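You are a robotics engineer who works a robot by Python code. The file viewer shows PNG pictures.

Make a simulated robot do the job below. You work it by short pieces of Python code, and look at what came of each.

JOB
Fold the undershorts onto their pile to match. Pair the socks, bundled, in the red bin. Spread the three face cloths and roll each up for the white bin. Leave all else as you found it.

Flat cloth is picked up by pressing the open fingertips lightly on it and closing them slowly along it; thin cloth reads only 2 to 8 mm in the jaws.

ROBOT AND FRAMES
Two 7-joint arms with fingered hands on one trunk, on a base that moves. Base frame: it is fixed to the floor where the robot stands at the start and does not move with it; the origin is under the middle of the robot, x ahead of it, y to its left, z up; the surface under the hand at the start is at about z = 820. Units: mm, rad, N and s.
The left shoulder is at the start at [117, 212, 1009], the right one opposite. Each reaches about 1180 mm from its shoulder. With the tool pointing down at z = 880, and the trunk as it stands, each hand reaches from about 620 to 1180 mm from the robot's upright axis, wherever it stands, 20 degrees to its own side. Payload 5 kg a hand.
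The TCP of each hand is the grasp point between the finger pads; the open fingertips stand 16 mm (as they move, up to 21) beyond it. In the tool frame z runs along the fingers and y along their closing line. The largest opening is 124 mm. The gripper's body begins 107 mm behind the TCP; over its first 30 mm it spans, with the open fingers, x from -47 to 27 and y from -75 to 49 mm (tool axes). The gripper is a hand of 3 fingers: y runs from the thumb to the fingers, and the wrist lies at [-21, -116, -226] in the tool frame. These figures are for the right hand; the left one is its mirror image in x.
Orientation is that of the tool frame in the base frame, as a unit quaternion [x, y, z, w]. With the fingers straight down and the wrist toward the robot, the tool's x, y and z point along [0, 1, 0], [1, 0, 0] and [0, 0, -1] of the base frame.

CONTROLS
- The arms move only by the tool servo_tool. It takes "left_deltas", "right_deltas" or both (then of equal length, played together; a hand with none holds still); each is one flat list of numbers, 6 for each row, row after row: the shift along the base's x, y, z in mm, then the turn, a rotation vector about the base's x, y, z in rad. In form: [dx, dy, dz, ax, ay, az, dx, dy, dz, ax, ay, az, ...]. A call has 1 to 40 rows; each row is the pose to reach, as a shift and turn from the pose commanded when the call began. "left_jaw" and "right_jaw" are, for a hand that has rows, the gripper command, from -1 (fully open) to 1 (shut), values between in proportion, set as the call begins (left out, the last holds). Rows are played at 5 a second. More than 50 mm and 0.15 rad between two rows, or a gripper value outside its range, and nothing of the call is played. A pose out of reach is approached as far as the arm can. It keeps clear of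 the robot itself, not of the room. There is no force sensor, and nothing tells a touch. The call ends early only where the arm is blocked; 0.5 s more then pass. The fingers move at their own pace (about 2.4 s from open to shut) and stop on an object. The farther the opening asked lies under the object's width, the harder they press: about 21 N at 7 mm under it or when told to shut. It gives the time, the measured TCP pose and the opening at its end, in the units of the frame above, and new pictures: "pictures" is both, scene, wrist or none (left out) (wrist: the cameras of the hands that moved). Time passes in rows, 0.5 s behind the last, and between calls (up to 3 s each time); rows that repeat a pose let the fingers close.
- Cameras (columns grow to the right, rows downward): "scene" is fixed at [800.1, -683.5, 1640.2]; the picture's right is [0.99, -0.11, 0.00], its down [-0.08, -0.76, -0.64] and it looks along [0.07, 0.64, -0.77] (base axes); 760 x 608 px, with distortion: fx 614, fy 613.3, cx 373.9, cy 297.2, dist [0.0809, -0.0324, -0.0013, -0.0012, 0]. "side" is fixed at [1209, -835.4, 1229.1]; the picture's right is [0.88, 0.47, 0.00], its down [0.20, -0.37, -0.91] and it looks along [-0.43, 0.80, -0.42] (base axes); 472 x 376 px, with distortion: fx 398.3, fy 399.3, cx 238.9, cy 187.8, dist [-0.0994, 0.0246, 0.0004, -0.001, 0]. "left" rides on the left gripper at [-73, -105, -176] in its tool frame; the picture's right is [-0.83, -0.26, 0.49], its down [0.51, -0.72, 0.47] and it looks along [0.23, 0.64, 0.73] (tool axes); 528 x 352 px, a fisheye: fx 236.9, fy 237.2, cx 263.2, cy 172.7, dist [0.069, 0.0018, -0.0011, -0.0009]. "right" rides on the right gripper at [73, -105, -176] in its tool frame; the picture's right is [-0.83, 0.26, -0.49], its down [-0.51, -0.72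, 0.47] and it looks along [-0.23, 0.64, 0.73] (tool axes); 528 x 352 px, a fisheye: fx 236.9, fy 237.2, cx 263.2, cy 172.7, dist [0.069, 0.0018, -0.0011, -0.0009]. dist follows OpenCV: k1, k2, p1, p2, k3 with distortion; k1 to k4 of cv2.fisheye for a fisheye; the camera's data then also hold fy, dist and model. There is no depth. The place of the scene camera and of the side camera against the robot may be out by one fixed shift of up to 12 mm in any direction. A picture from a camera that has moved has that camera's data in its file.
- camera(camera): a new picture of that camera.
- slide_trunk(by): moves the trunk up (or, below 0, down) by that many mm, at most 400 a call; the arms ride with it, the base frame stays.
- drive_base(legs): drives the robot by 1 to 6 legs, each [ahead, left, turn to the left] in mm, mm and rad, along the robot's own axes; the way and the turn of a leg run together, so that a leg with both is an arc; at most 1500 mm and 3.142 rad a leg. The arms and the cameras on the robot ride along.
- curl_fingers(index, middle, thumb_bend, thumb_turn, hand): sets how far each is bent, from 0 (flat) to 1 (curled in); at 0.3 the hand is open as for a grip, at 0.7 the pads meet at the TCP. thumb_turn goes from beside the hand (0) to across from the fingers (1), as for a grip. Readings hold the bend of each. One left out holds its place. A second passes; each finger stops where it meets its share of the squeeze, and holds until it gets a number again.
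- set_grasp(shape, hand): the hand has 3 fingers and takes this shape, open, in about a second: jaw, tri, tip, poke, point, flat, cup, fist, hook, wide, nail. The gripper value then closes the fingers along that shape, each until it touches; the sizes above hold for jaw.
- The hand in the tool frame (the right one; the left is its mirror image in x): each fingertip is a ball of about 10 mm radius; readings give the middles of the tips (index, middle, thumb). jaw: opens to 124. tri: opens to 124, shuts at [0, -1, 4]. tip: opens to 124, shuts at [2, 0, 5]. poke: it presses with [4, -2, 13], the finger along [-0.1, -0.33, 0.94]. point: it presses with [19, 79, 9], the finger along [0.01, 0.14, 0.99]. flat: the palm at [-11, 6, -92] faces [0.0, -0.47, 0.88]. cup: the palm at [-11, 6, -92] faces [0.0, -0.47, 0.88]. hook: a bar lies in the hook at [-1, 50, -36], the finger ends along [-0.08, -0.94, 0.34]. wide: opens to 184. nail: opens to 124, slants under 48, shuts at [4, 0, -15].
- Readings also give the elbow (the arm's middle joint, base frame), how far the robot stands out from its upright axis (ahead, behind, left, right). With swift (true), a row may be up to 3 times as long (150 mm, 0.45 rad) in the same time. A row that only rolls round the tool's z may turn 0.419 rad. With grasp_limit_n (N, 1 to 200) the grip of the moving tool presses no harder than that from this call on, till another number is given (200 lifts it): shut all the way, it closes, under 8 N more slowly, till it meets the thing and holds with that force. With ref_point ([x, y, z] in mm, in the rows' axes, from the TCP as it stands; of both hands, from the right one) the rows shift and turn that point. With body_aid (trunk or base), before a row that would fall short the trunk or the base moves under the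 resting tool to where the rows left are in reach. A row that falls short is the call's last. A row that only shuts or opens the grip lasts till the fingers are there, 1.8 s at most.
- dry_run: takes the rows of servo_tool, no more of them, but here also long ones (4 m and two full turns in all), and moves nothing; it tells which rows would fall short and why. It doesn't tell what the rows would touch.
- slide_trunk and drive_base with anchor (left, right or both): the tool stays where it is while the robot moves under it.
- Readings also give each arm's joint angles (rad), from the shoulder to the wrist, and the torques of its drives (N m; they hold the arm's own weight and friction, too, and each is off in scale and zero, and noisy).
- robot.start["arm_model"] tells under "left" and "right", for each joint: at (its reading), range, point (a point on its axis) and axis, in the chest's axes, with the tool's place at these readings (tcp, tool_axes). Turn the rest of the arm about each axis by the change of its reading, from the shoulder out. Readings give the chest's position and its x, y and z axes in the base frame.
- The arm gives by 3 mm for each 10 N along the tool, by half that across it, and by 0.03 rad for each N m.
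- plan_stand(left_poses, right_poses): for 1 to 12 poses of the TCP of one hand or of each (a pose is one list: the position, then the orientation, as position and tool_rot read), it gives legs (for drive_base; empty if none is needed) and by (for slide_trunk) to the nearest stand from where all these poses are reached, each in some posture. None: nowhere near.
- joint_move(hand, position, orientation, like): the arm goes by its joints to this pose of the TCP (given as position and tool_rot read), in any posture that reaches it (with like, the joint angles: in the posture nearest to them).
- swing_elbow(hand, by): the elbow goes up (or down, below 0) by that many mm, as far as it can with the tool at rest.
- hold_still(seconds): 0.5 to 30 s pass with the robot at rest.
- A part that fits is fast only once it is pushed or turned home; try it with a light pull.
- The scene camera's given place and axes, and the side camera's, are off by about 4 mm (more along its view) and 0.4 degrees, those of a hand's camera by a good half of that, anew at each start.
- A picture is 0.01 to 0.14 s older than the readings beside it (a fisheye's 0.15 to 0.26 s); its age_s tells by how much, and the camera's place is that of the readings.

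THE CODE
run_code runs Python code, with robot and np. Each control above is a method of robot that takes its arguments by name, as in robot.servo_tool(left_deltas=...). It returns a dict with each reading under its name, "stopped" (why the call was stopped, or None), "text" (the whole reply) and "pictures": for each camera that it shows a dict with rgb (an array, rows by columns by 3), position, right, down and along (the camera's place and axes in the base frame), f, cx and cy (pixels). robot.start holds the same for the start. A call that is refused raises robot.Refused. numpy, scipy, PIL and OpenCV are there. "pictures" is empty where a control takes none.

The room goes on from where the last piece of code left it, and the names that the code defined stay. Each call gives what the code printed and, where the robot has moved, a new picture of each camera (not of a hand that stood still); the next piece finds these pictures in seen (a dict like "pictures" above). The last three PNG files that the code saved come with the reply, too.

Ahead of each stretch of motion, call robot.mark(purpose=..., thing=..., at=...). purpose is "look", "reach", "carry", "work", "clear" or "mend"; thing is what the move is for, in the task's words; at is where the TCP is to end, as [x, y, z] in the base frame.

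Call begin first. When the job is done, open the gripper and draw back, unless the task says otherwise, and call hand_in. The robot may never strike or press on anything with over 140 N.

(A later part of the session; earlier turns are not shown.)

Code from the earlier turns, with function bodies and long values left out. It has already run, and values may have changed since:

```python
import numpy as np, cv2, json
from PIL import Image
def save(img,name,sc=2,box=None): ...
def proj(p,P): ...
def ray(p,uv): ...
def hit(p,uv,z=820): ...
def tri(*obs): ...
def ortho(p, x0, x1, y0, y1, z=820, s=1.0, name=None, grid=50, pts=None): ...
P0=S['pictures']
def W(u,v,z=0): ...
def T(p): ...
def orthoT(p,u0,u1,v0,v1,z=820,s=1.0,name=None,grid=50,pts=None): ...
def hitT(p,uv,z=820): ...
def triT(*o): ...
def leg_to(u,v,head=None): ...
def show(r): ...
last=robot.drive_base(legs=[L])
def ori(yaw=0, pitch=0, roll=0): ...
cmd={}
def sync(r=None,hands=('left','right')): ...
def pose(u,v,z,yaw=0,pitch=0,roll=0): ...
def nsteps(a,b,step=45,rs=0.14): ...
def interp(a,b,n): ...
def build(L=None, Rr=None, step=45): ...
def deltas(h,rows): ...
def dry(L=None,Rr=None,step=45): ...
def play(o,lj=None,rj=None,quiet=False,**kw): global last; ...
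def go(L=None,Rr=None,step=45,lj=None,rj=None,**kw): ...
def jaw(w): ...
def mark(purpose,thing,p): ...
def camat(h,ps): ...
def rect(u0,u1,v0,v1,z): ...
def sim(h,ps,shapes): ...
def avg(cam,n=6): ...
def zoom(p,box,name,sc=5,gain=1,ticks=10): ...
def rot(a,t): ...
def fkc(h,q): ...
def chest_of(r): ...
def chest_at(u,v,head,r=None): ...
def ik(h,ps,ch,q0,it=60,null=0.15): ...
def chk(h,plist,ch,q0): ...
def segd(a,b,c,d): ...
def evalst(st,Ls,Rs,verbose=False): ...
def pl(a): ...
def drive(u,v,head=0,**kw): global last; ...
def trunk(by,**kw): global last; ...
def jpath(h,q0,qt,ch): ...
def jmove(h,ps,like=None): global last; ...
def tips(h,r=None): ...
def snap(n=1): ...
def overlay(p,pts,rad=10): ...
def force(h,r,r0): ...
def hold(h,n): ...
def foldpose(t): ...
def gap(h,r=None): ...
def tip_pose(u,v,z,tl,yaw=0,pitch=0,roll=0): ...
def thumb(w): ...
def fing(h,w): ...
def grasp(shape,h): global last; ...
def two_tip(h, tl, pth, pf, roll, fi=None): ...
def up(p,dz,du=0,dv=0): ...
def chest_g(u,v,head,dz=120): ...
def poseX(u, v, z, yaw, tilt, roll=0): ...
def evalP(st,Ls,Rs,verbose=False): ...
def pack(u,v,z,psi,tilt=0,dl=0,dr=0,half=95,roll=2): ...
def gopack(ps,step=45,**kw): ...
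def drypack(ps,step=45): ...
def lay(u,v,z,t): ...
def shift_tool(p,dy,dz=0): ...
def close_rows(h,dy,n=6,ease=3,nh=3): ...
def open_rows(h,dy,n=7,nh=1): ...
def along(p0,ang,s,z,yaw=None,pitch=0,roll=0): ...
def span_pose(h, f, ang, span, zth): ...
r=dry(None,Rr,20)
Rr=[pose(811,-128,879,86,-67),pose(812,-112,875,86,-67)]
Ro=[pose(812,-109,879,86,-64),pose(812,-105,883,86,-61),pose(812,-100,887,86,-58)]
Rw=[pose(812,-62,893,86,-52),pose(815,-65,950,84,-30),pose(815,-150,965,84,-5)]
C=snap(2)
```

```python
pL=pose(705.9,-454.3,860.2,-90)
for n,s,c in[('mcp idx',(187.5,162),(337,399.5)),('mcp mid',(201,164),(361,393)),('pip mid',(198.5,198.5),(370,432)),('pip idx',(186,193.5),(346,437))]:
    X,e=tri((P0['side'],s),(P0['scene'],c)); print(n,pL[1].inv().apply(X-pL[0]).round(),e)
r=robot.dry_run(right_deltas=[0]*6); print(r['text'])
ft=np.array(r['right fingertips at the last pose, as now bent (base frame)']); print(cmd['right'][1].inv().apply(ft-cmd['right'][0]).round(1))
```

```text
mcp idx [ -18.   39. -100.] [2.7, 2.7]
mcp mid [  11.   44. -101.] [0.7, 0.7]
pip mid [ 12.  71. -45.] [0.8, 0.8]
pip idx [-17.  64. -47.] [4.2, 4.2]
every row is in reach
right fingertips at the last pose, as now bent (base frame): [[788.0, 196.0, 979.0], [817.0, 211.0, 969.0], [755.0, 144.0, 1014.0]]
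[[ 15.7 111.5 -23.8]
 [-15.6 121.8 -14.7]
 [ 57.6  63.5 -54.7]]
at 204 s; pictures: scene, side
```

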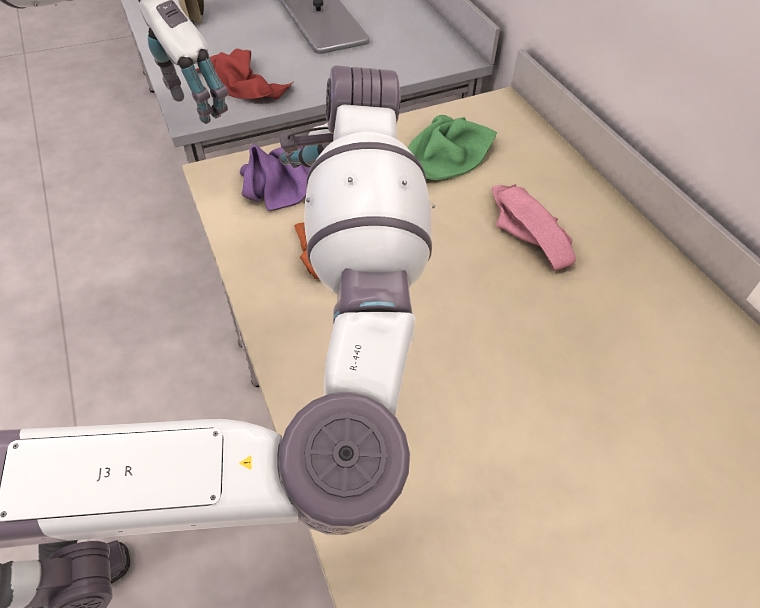

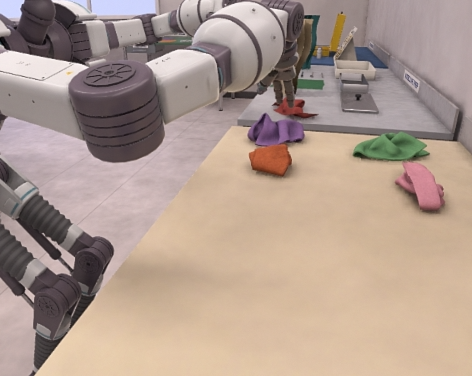

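```python
C=snap(3)
print(C.keys())
show()
zoom(C['scene'],(380,60,760,400),'a.png',3)
zoom(C['side'],(100,40,472,300),'b.png',3)
from PIL import Image
Image.fromarray(np.asarray(C['right']['rgb']).astype(np.uint8)).resize((1056,704)).save('c.png')
```

```text
dict_keys(['scene', 'side', 'left', 'right'])
Traceback (most recent call last):
  File "code77", line 3, in <module>
    show()
    ~~~~^^
TypeError: show() missing 1 required positional argument: 'r'
at 204 s; pictures: none, as the robot has not moved
```

```python
show(last)
Image.fromarray(C['scene']['rgb'].astype(np.uint8)).resize((1520,1216),Image.BICUBIC).save('a.png')
Image.fromarray(C['side']['rgb'].astype(np.uint8)).resize((1416,1128),Image.BICUBIC).save('b.png')
im=np.vstack([C['right']['rgb'],C['left']['rgb']]).astype(np.uint8)
Image.fromarray(im).resize((1056,1408),Image.BICUBIC).save('c.png')
```

```text
t 204.4 stop None base [  99. -272.] 0.003
  left [ 660.9  149.9 1001.1] w 66.3 j [2.267, 1.569, -1.463, 2.007, 2.08, -1.265, -0.717] elb [ 227.  415. 1137.]
  right [ 815.2 -151.5  963.7] w 118.8 j [2.047, 0.401, -1.269, 1.644, 1.614, -1.29, -0.25] elb [ 647. -637. 1087.]
at 204 s; pictures: a.png, b.png, c.png
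```

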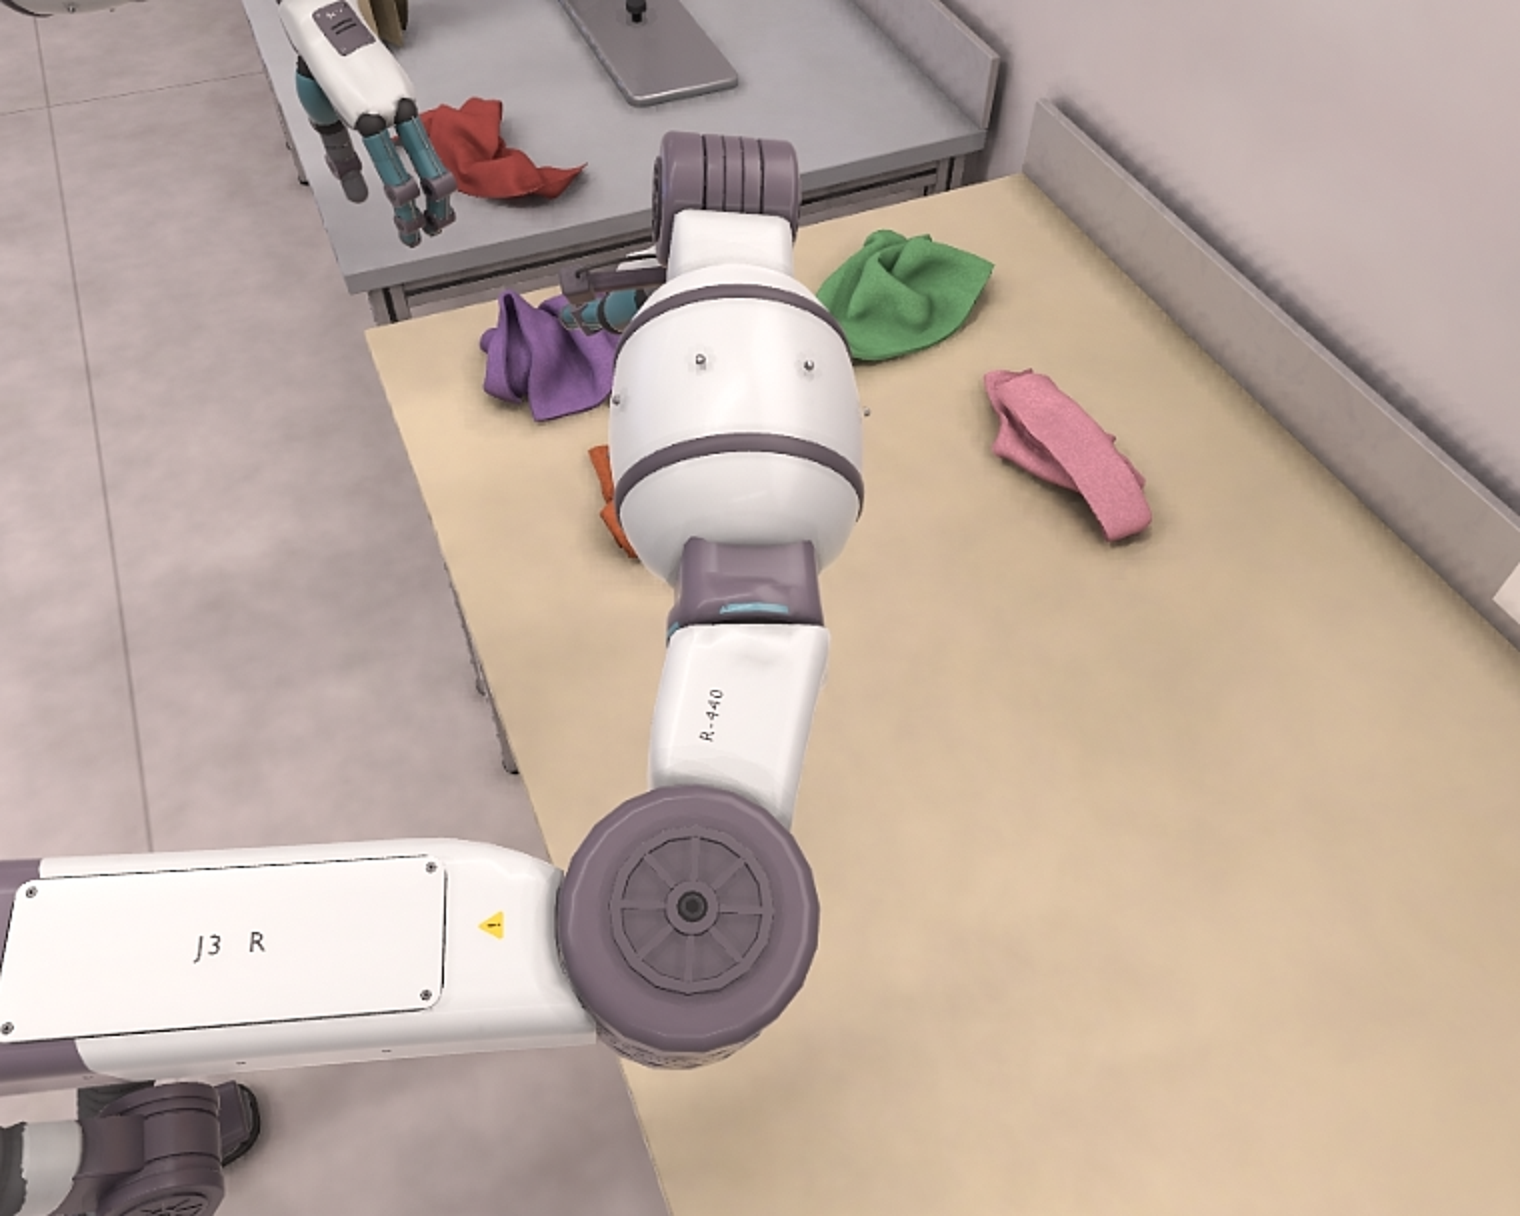

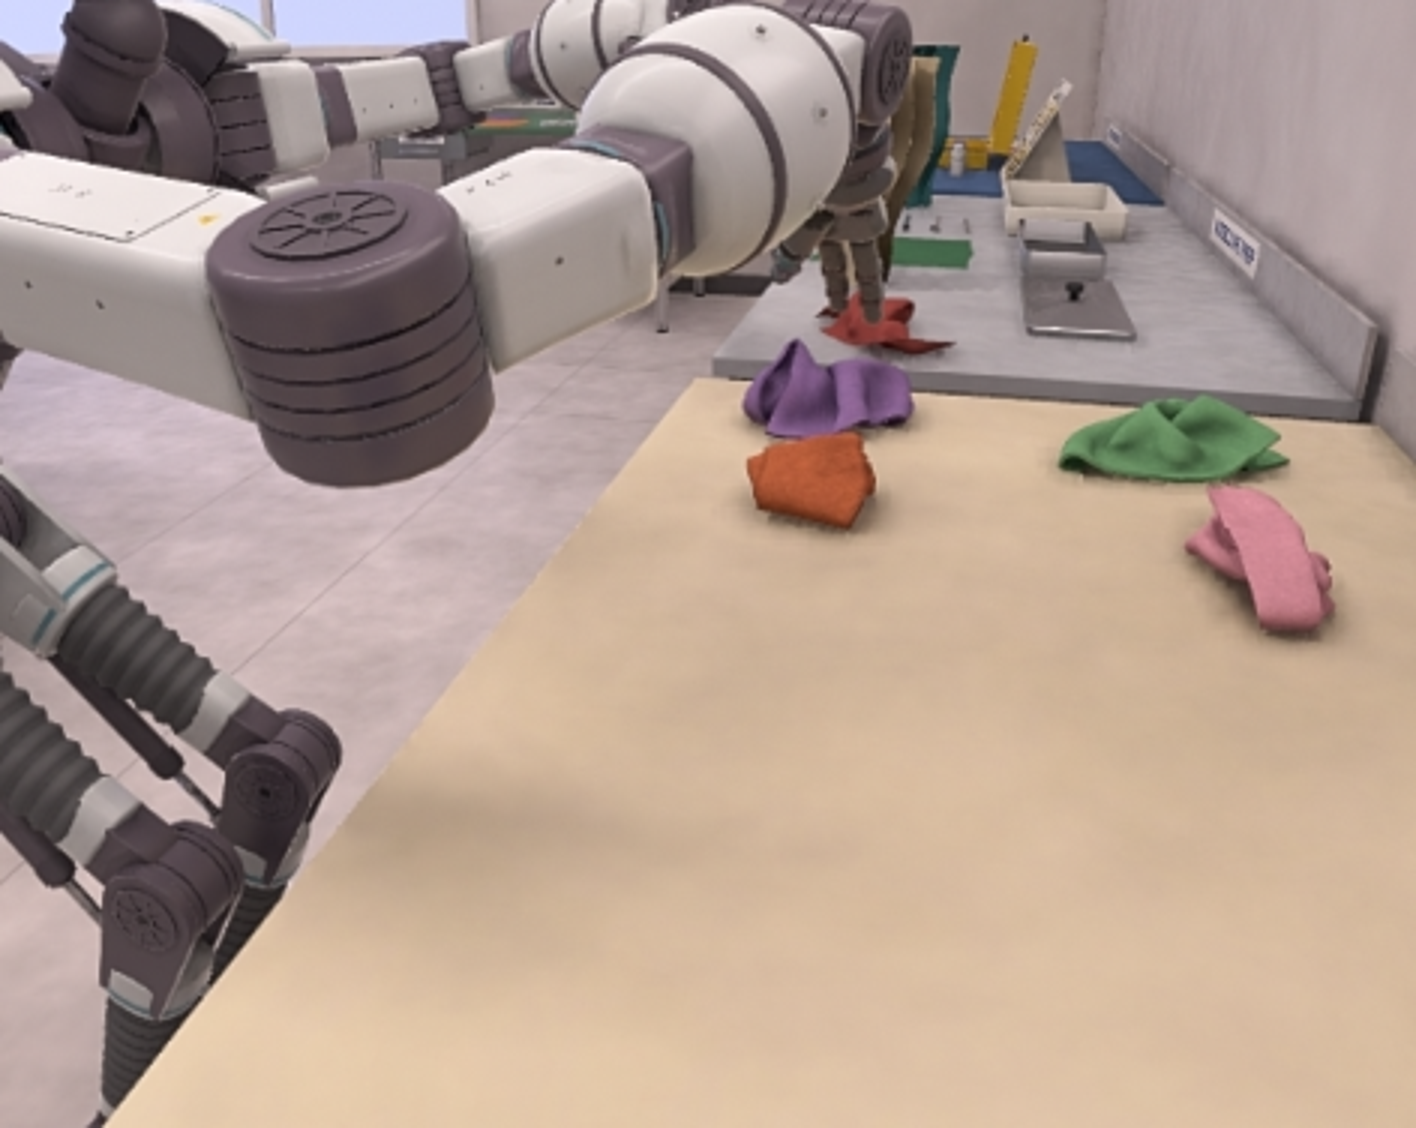

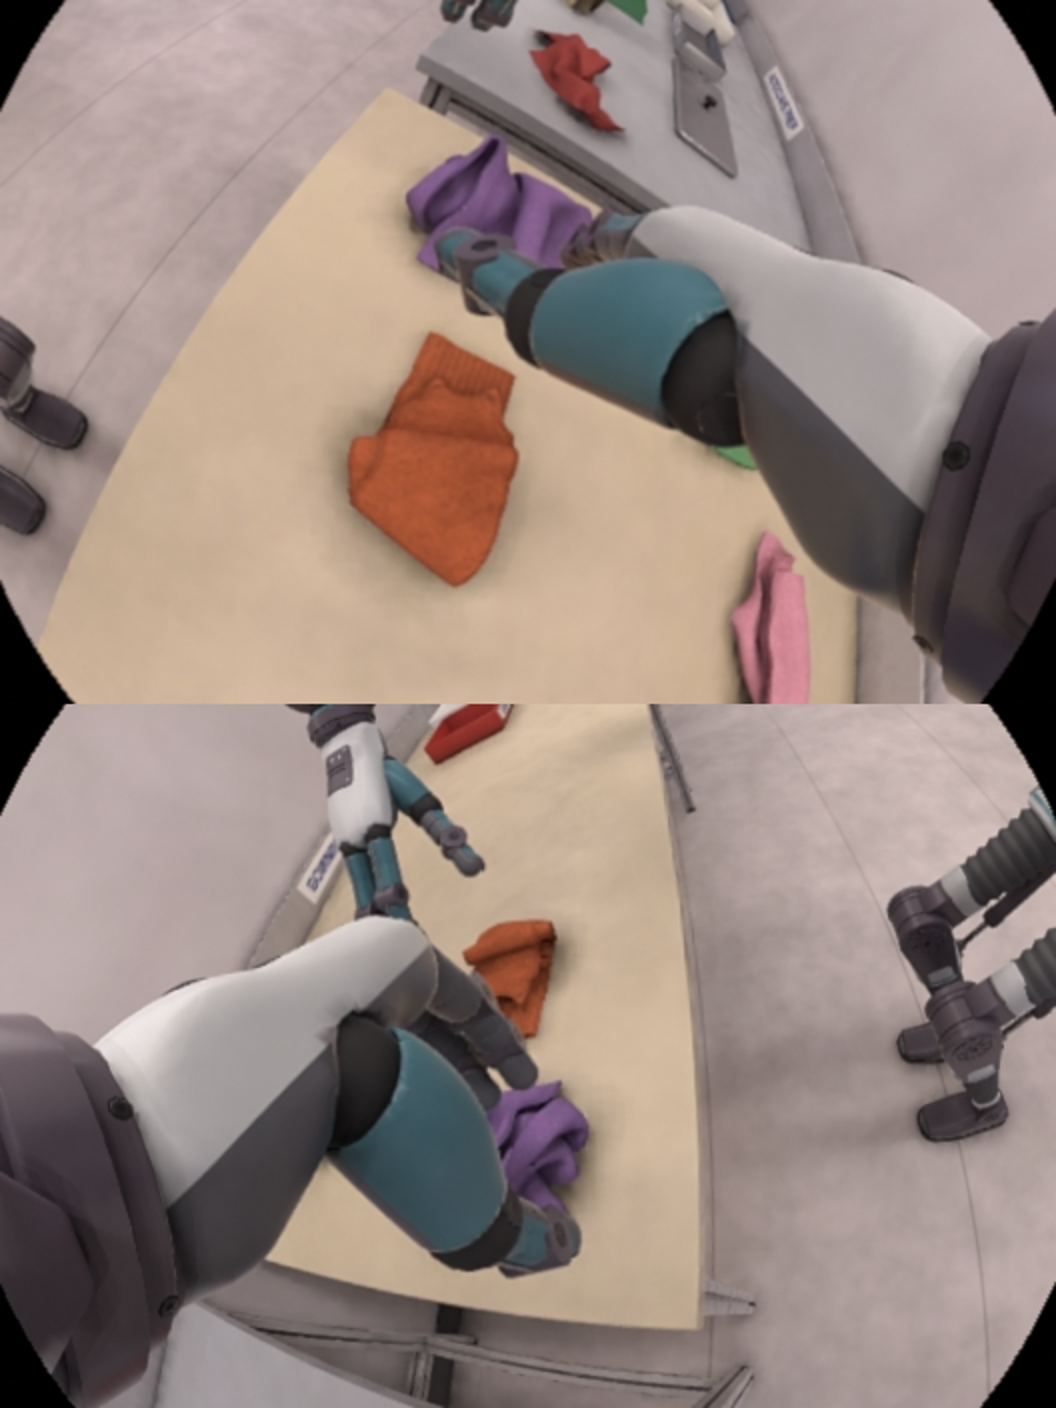

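```python
C=snap(6)
zoom(C['right'],(160,150,280,305),'a.png',7,1.3)
zoom(C['left'],(215,90,300,180),'b.png',10,1.3)
zoom(C['side'],(235,130,305,185),'c.png',14,1.3)
```

```text
at 204 s; pictures: a.png, b.png, c.png
```

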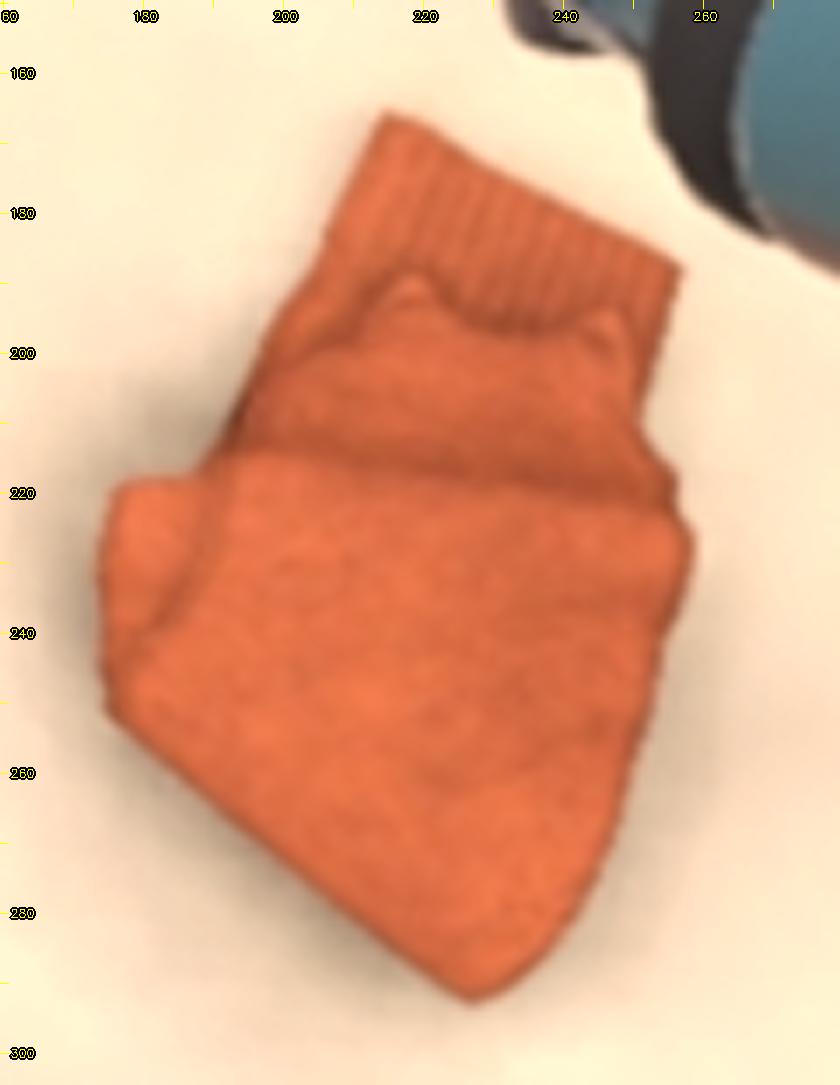

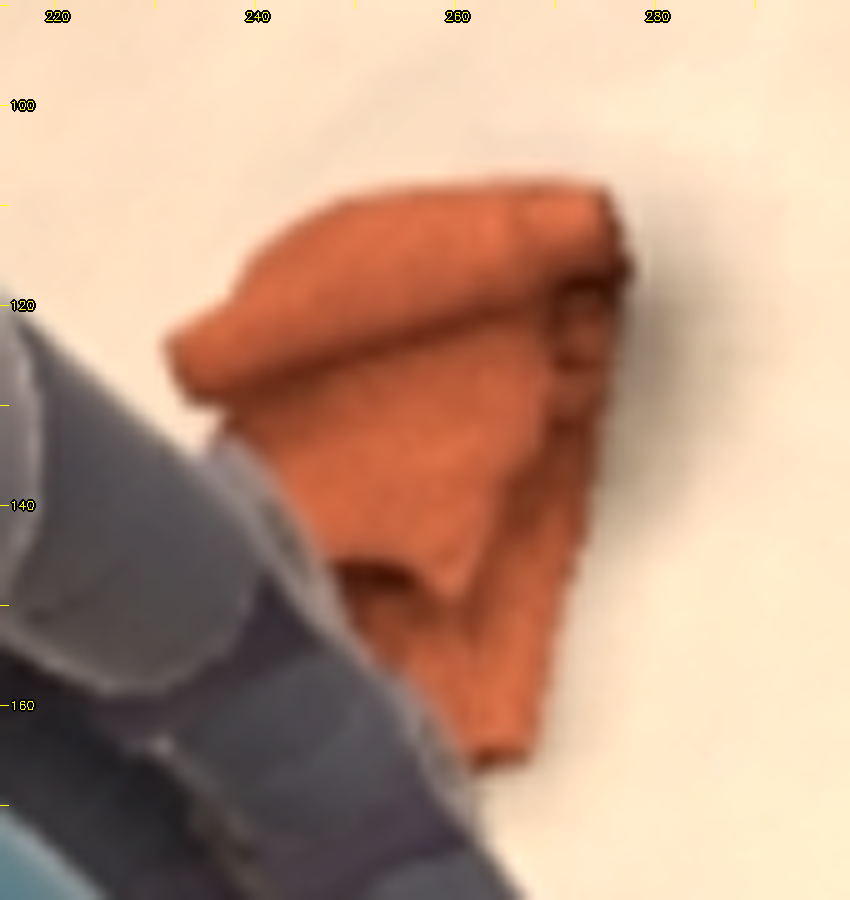

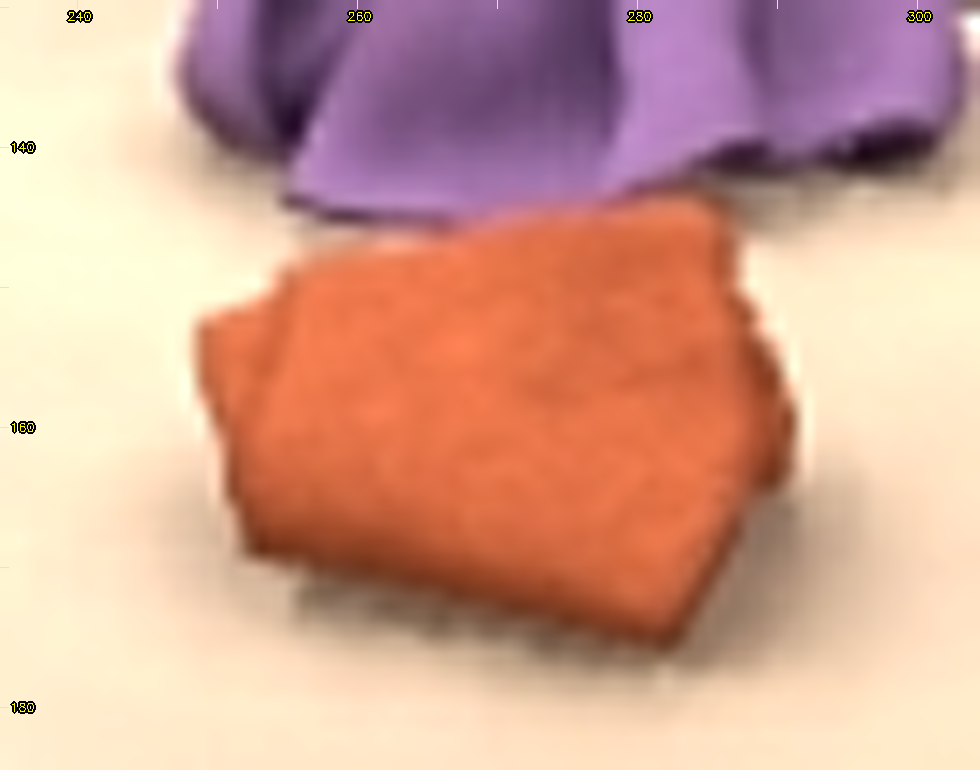

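```python
TF=[0,118,-20]
def flatp(u,v,z,yaw,p=30,roll=0): return tip_pose(u,v,z,TF,yaw,p,roll)
wp=[flatp(803,-135,915,87,27),flatp(803,-135,880,87,28),flatp(803,-110,860,87,29),flatp(805,-50,846,87,29),flatp(807,10,838,87,29)]
for p in wp:
    print(T(p[0]).round(0),'wrist',T(p[0]+p[1].apply([-21,-116,-226])).round(0),'cam',T(p[0]+p[1].apply([73,-105,-176])).round(0),'idx',T(p[0]+p[1].apply([16,113,-24])).round(0),'mid',T(p[0]+p[1].apply([-15,122,-15])).round(0),'th',T(p[0]+p[1].apply([58,64,-55])).round(0))
r=dry(Rr=wp)
```

```text
[ 798. -231.  844.] wrist [ 808. -438.  992.] cam [ 716. -400.  953.] idx [ 787. -140.  916.] mid [ 818. -130.  912.] th [ 742. -196.  922.]
[ 798. -230.  807.] wrist [ 808. -439.  952.] cam [ 716. -401.  913.] idx [ 787. -140.  881.] mid [ 818. -130.  877.] th [ 742. -196.  886.]
[ 798. -203.  785.] wrist [ 808. -415.  927.] cam [ 716. -376.  888.] idx [ 787. -115.  861.] mid [ 818. -105.  858.] th [ 742. -171.  864.]
[ 800. -143.  771.] wrist [ 810. -355.  913.] cam [ 718. -316.  874.] idx [789. -55. 847.] mid [820. -45. 844.] th [ 744. -111.  850.]
[802. -83. 763.] wrist [ 812. -295.  905.] cam [ 720. -256.  866.] idx [791.   5. 839.] mid [822.  15. 836.] th [746. -51. 842.]
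every row is in reach
right fingertips at the last pose, as now bent (base frame): [[757.0, 228.0, 839.0], [784.0, 248.0, 836.0], [730.0, 163.0, 843.0]]
at 204 s; pictures: scene, side
```

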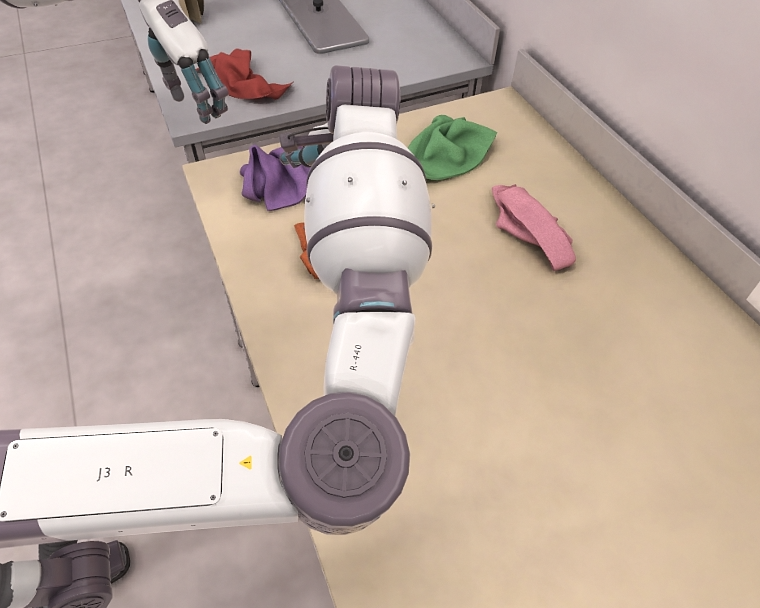

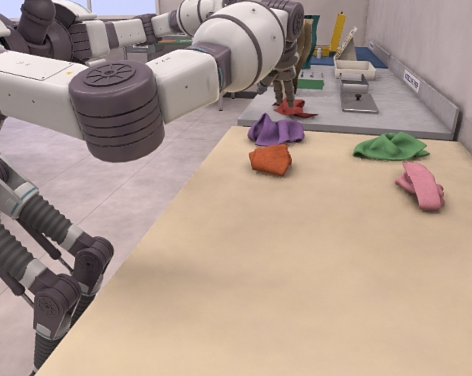

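```python
ch=chest_of(last); q=last['right_joint angles']
for p in wp:
    q,e,pts=ik('right',p,ch,q); print(round(e,1),q.round(2),'elb',T(pts[3]).round(0),'wr',T(pts[5]).round(0))
mark('work','socks',wp[-1])
go(Rr=wp[:2],step=[40,15])
ref=last
go(Rr=[wp[2]],step=12)
print(force('right',last,ref))
C=snap(3)
a=zoom(C['left'],(190,60,330,200),None,6,1.3); b=zoom(C['side'],(200,100,340,240),None,6,1.3)
Image.fromarray(np.hstack([a,b])).save('a.png')
```

```text
0.0 [ 1.44  0.64 -0.88  1.79  1.76 -0.97 -0.77] elb [ 510. -746.  883.] wr [ 808. -437.  992.]
0.0 [ 1.34  0.59 -0.8   1.76  1.72 -1.   -0.83] elb [ 491. -729.  845.] wr [ 808. -439.  952.]
0.0 [ 1.3   0.53 -0.79  1.73  1.67 -1.   -0.85] elb [ 488. -703.  823.] wr [ 808. -415.  926.]
0.0 [ 1.32  0.44 -0.85  1.68  1.59 -0.95 -0.82] elb [ 507. -662.  815.] wr [ 810. -355.  912.]
0.0 [ 1.36  0.36 -0.93  1.62  1.54 -0.89 -0.78] elb [ 528. -623.  817.] wr [ 812. -295.  904.]
t 206.6 stop None base [ 100. -272.] 0.003
  left [ 661.   150.2 1001. ] w 66.3 j [2.265, 1.569, -1.464, 2.007, 2.08, -1.264, -0.719] elb [ 227.  418. 1140.]
  right [ 798.7 -231.2  806.3] w 118.8 j [1.489, 0.691, -1.037, 1.761, 1.866, -0.836, -0.881] elb [ 509. -762.  903.]
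  err {'right': 1.8}
t 207.6 stop None base [ 100. -272.] 0.003
  left [ 661.   149.9 1001.1] w 66.3 j [2.265, 1.569, -1.464, 2.007, 2.08, -1.264, -0.719] elb [ 227.  418. 1140.]
  right [ 798.8 -203.9  786.1] w 118.8 j [1.463, 0.641, -1.045, 1.73, 1.845, -0.81, -0.901] elb [ 510. -745.  886.]
  err {'right': 1.2}
[ 0.4 -1.1  0.4]
at 208 s; pictures: scene, right, side, a.png
```

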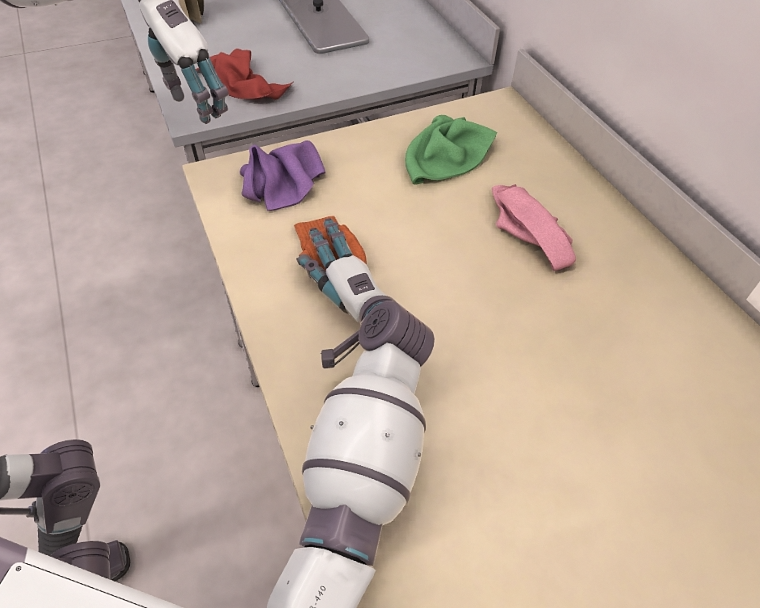

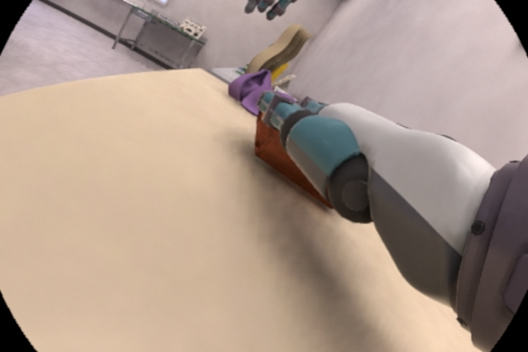

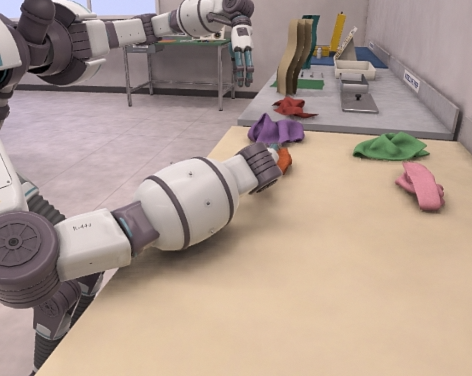

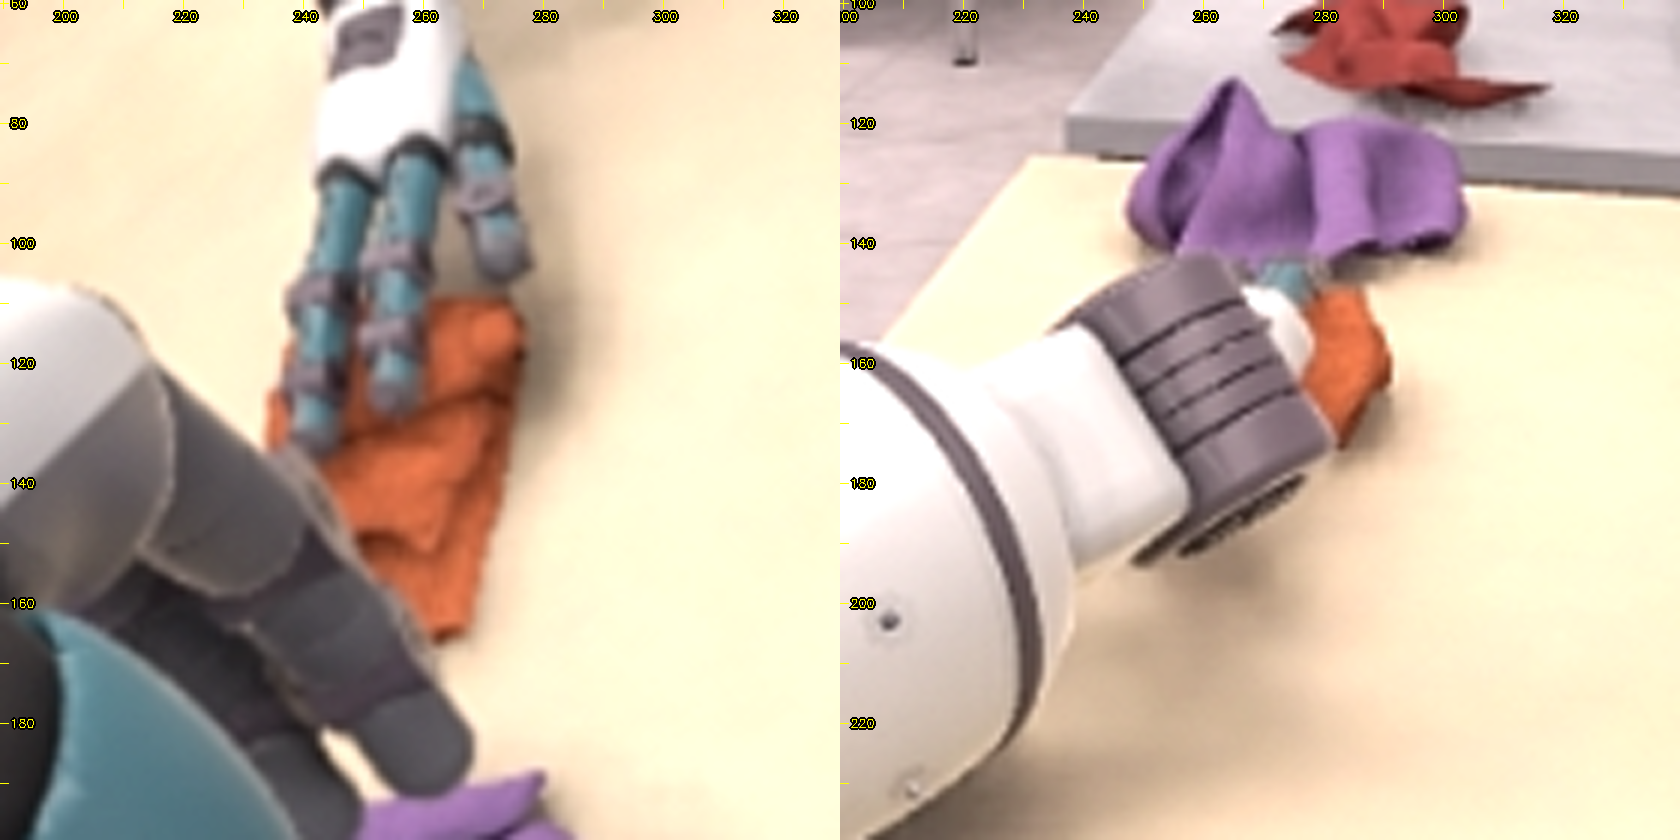

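```python
last=robot.swing_elbow(hand='right',by=150); show(last); print(last['text'][:300])
ref=last
go(Rr=[wp[3]],step=14)
print(force('right',last,ref))
C=snap(3)
a=zoom(C['left'],(190,60,330,200),None,6,1.3); b=zoom(C['scene'],(260,170,400,310),None,6,1.3)
Image.fromarray(np.hstack([a,b])).save('a.png')
```

```text
t 209.3 stop None base [ 100. -272.] 0.003
  left [ 660.8  150.1 1001. ] w 66.3 j [2.267, 1.569, -1.463, 2.007, 2.08, -1.265, -0.717] elb [ 229.  418. 1137.]
  right [ 799.1 -204.2  786.2] w 118.8 j [1.937, 0.719, -1.7, 1.731, 2.475, -0.468, -1.276] elb [ 567. -769. 1039.]
clock: 209.3
left_position: [591.0, 331.6, 1001.0]
left_tool_rot: [0.936, 0.353, -0.002, 0.0]
left_grip_width: 66.3
left_shape: jaw
left_bend: [0.49, 0.48, 0.48, 1.0]
left_fingertips: [[-8.5, 43.4, 5.4], [15.8, 43.0, 5.6], [0.3, -44.3, 4.3]]
left_joint angles: [2.267, 1.569, -1.463, 2.007, 2.08, -1.
t 211.0 stop None base [  99. -272.] 0.003
  left [ 660.8  149.7 1001.2] w 66.3 j [2.267, 1.569, -1.463, 2.007, 2.08, -1.265, -0.717] elb [ 226.  416. 1139.]
  right [ 800.6 -145.4  771. ] w 118.8 j [1.909, 0.607, -1.691, 1.682, 2.386, -0.417, -1.189] elb [ 592. -726. 1023.]
  err {'right': 2.1}
[ 0.6  0.5 -2.4]
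at 211 s; pictures: scene, right, side, a.png
```

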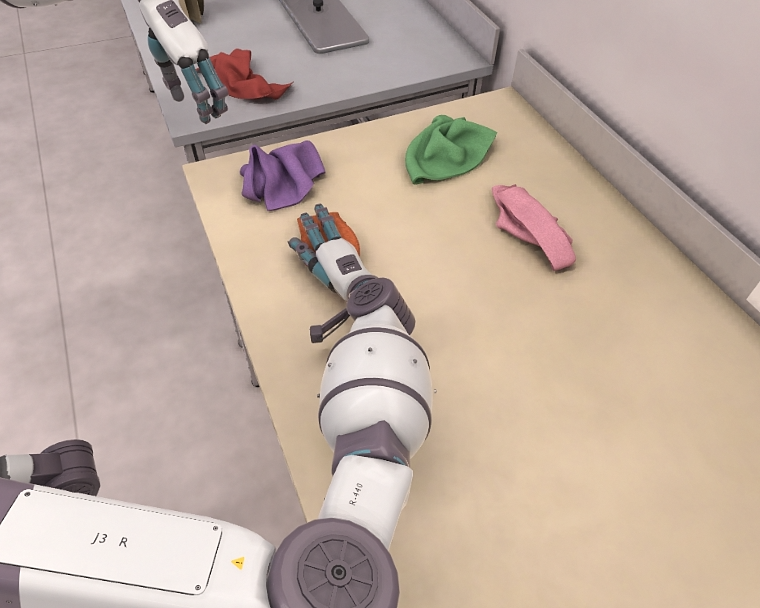

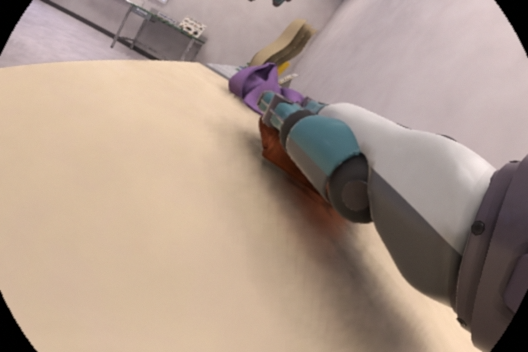

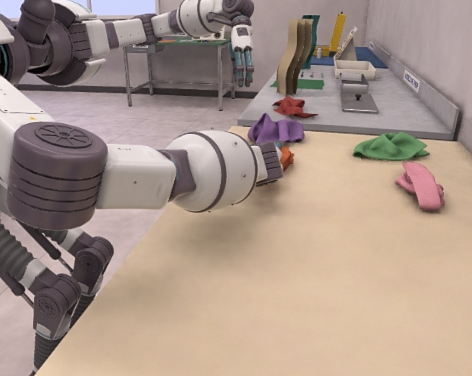

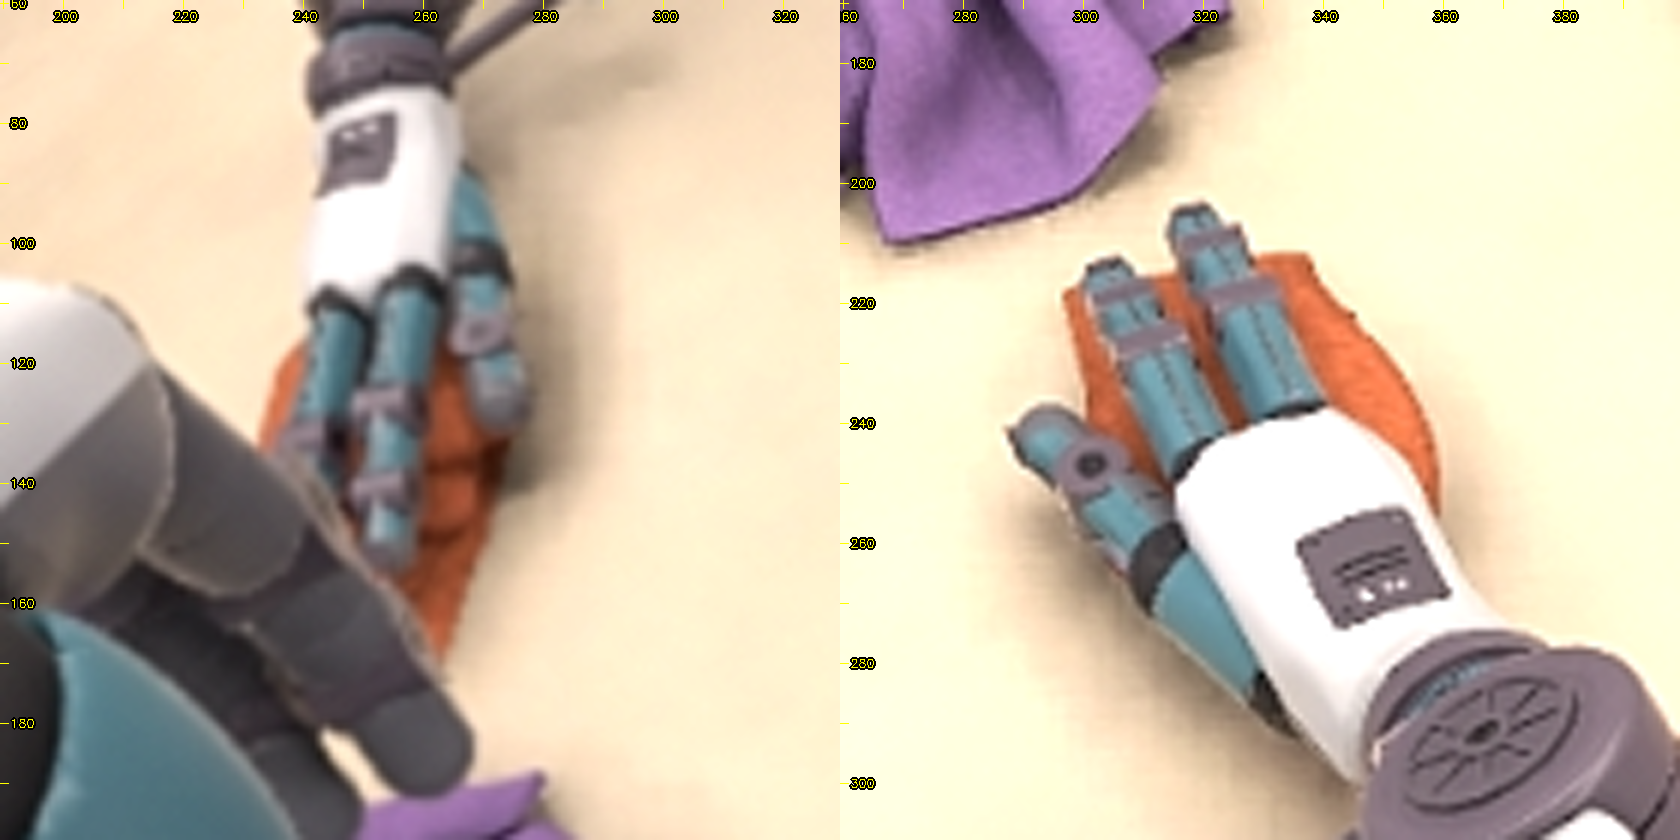

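```python
go(Rr=[flatp(810,22,839,86,29)],step=14)
print(force('right',last,ref))
C=snap(3)
a=zoom(C['left'],(190,80,330,220),None,6,1.3); b=zoom(C['scene'],(250,150,390,290),None,6,1.3)
Image.fromarray(np.hstack([a,b])).save('a.png')
zoom(C['right'],(200,60,400,240),'b.png',5,1.5)
```

```text
t 212.6 stop None base [  99. -272.] 0.003
  left [ 660.9  150.2 1000.9] w 66.3 j [2.267, 1.569, -1.464, 2.007, 2.08, -1.265, -0.719] elb [ 223.  417. 1137.]
  right [805.  -71.  764.6] w 118.8 j [1.943, 0.469, -1.752, 1.62, 2.393, -0.319, -1.138] elb [ 624. -667. 1032.]
  err {'right': 1.5}
[-0.9 -1.3 -2. ]
at 213 s; pictures: scene, right, side, a.png, b.png
```

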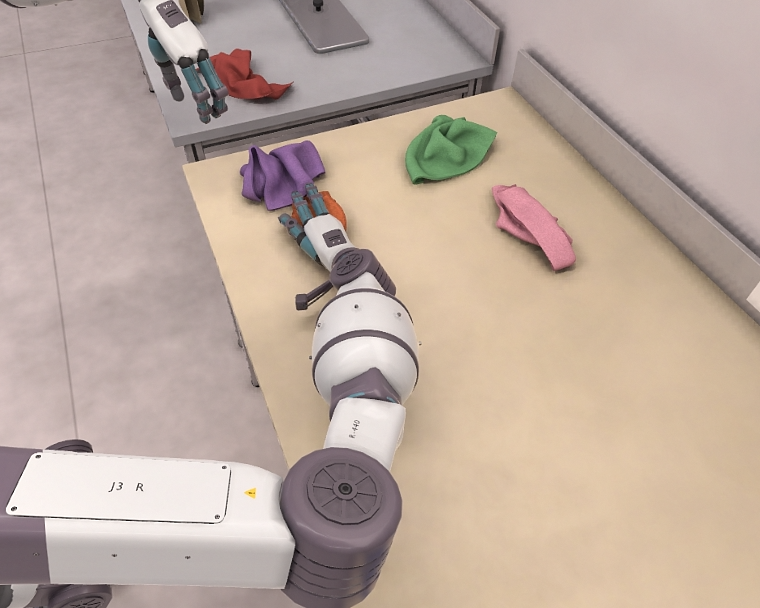

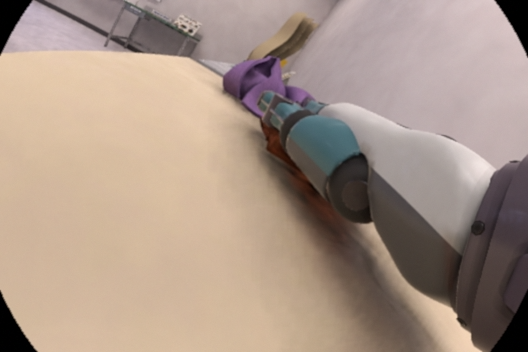

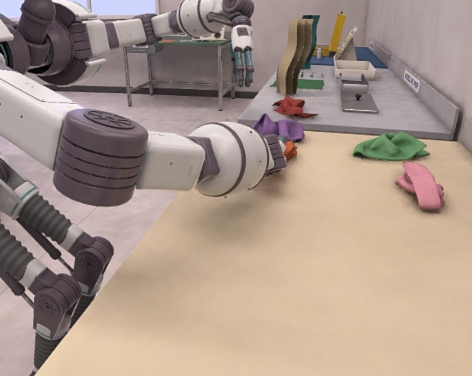

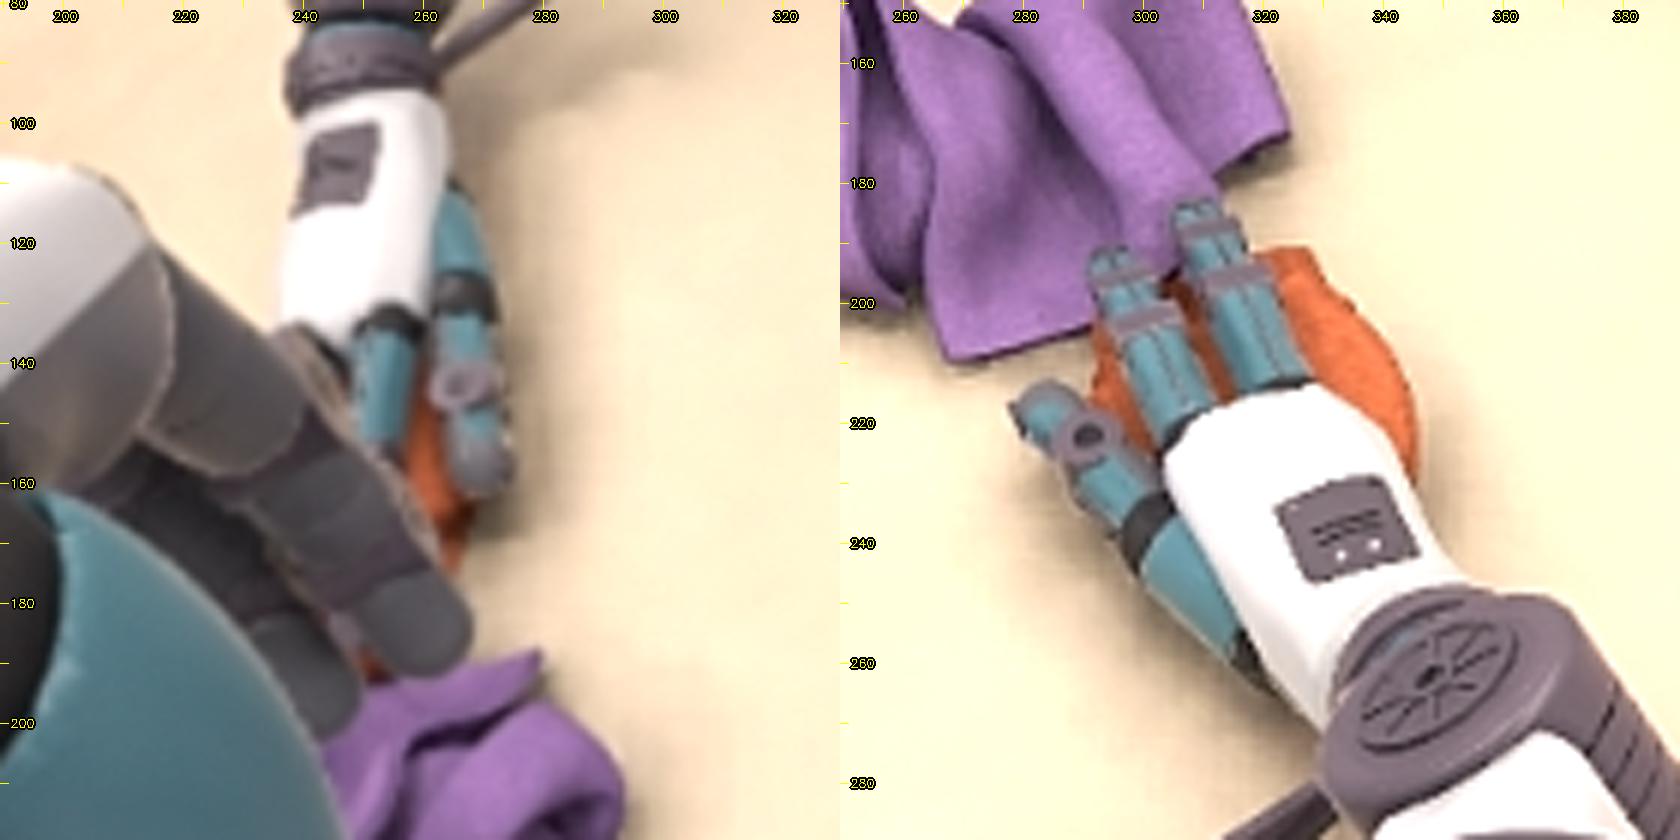

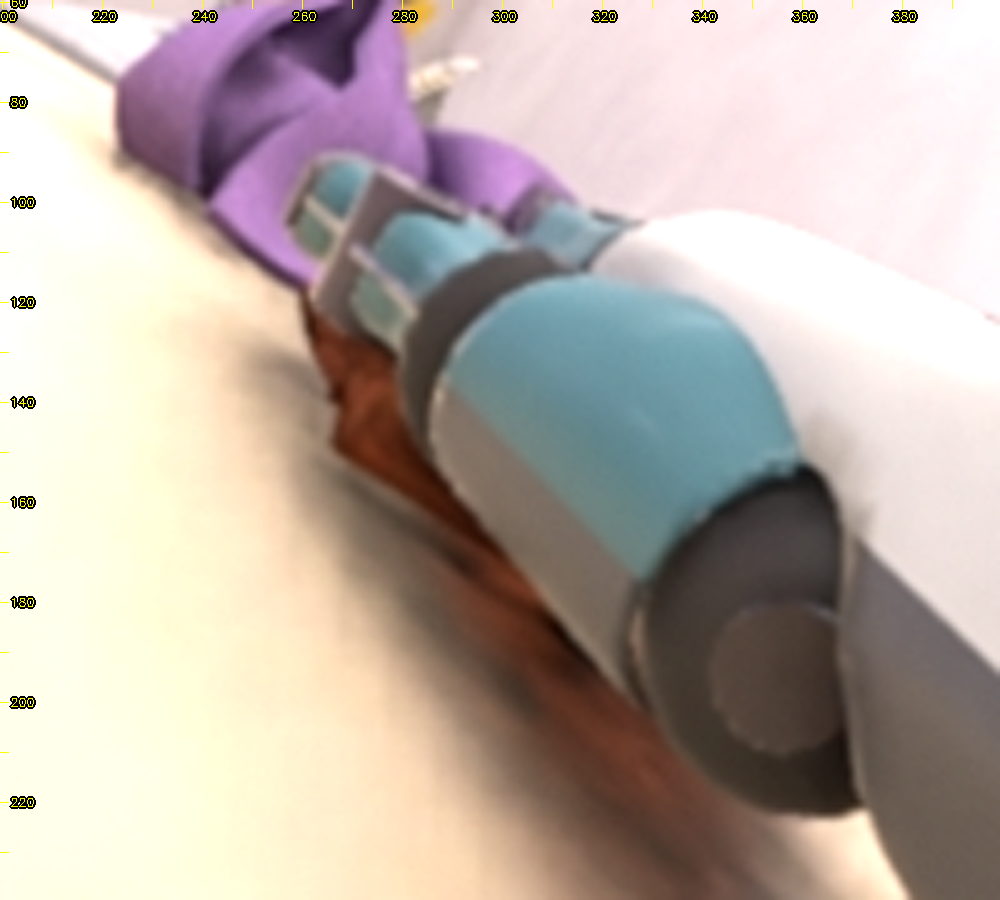

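```python
p1=flatp(810,18,837,86,28); p2=flatp(822,-170,837,86,28)
mark('mend','socks',p2)
go(Rr=[p1,p2],step=[10,28])
p3=pose(822,-265,935,86,5)
go(Rr=[up(p2,45),p3],step=[25,40])
grasp('jaw','right')
C=snap(4)
zoom(C['right'],(100,100,340,352),'a.png',4,1.3)
a=zoom(C['left'],(200,40,320,160),None,7,1.3); b=zoom(C['side'],(200,110,320,230),None,7,1.3)
Image.fromarray(np.hstack([a,b])).save('b.png')
```

```text
t 214.7 stop None base [ 100. -272.] 0.003
  left [ 660.9  150.  1001.3] w 66.3 j [2.269, 1.569, -1.461, 2.007, 2.08, -1.267, -0.717] elb [ 225.  421. 1141.]
  right [ 814.3 -265.6  763.1] w 118.8 j [1.862, 0.792, -1.625, 1.688, 2.461, -0.565, -1.332] elb [ 537. -801. 1020.]
  err {'right': 1.7}
t 216.5 stop None base [  99. -272.] 0.003
  left [ 659.8  149.9 1000.8] w 66.3 j [2.265, 1.569, -1.464, 2.007, 2.08, -1.264, -0.719] elb [ 224.  420. 1137.]
  right [ 821.4 -265.8  933.4] w 118.8 j [2.45, 0.672, -1.927, 1.751, 2.232, -0.745, -0.721] elb [ 575. -755. 1233.]
  err {'right': 1.9}
[[8.5, 68.9, 5.1], [-15.2, 73.7, 4.4], [13.4, -61.5, 4.9]] 118.7
at 217 s; pictures: scene, right, side, a.png, b.png
```

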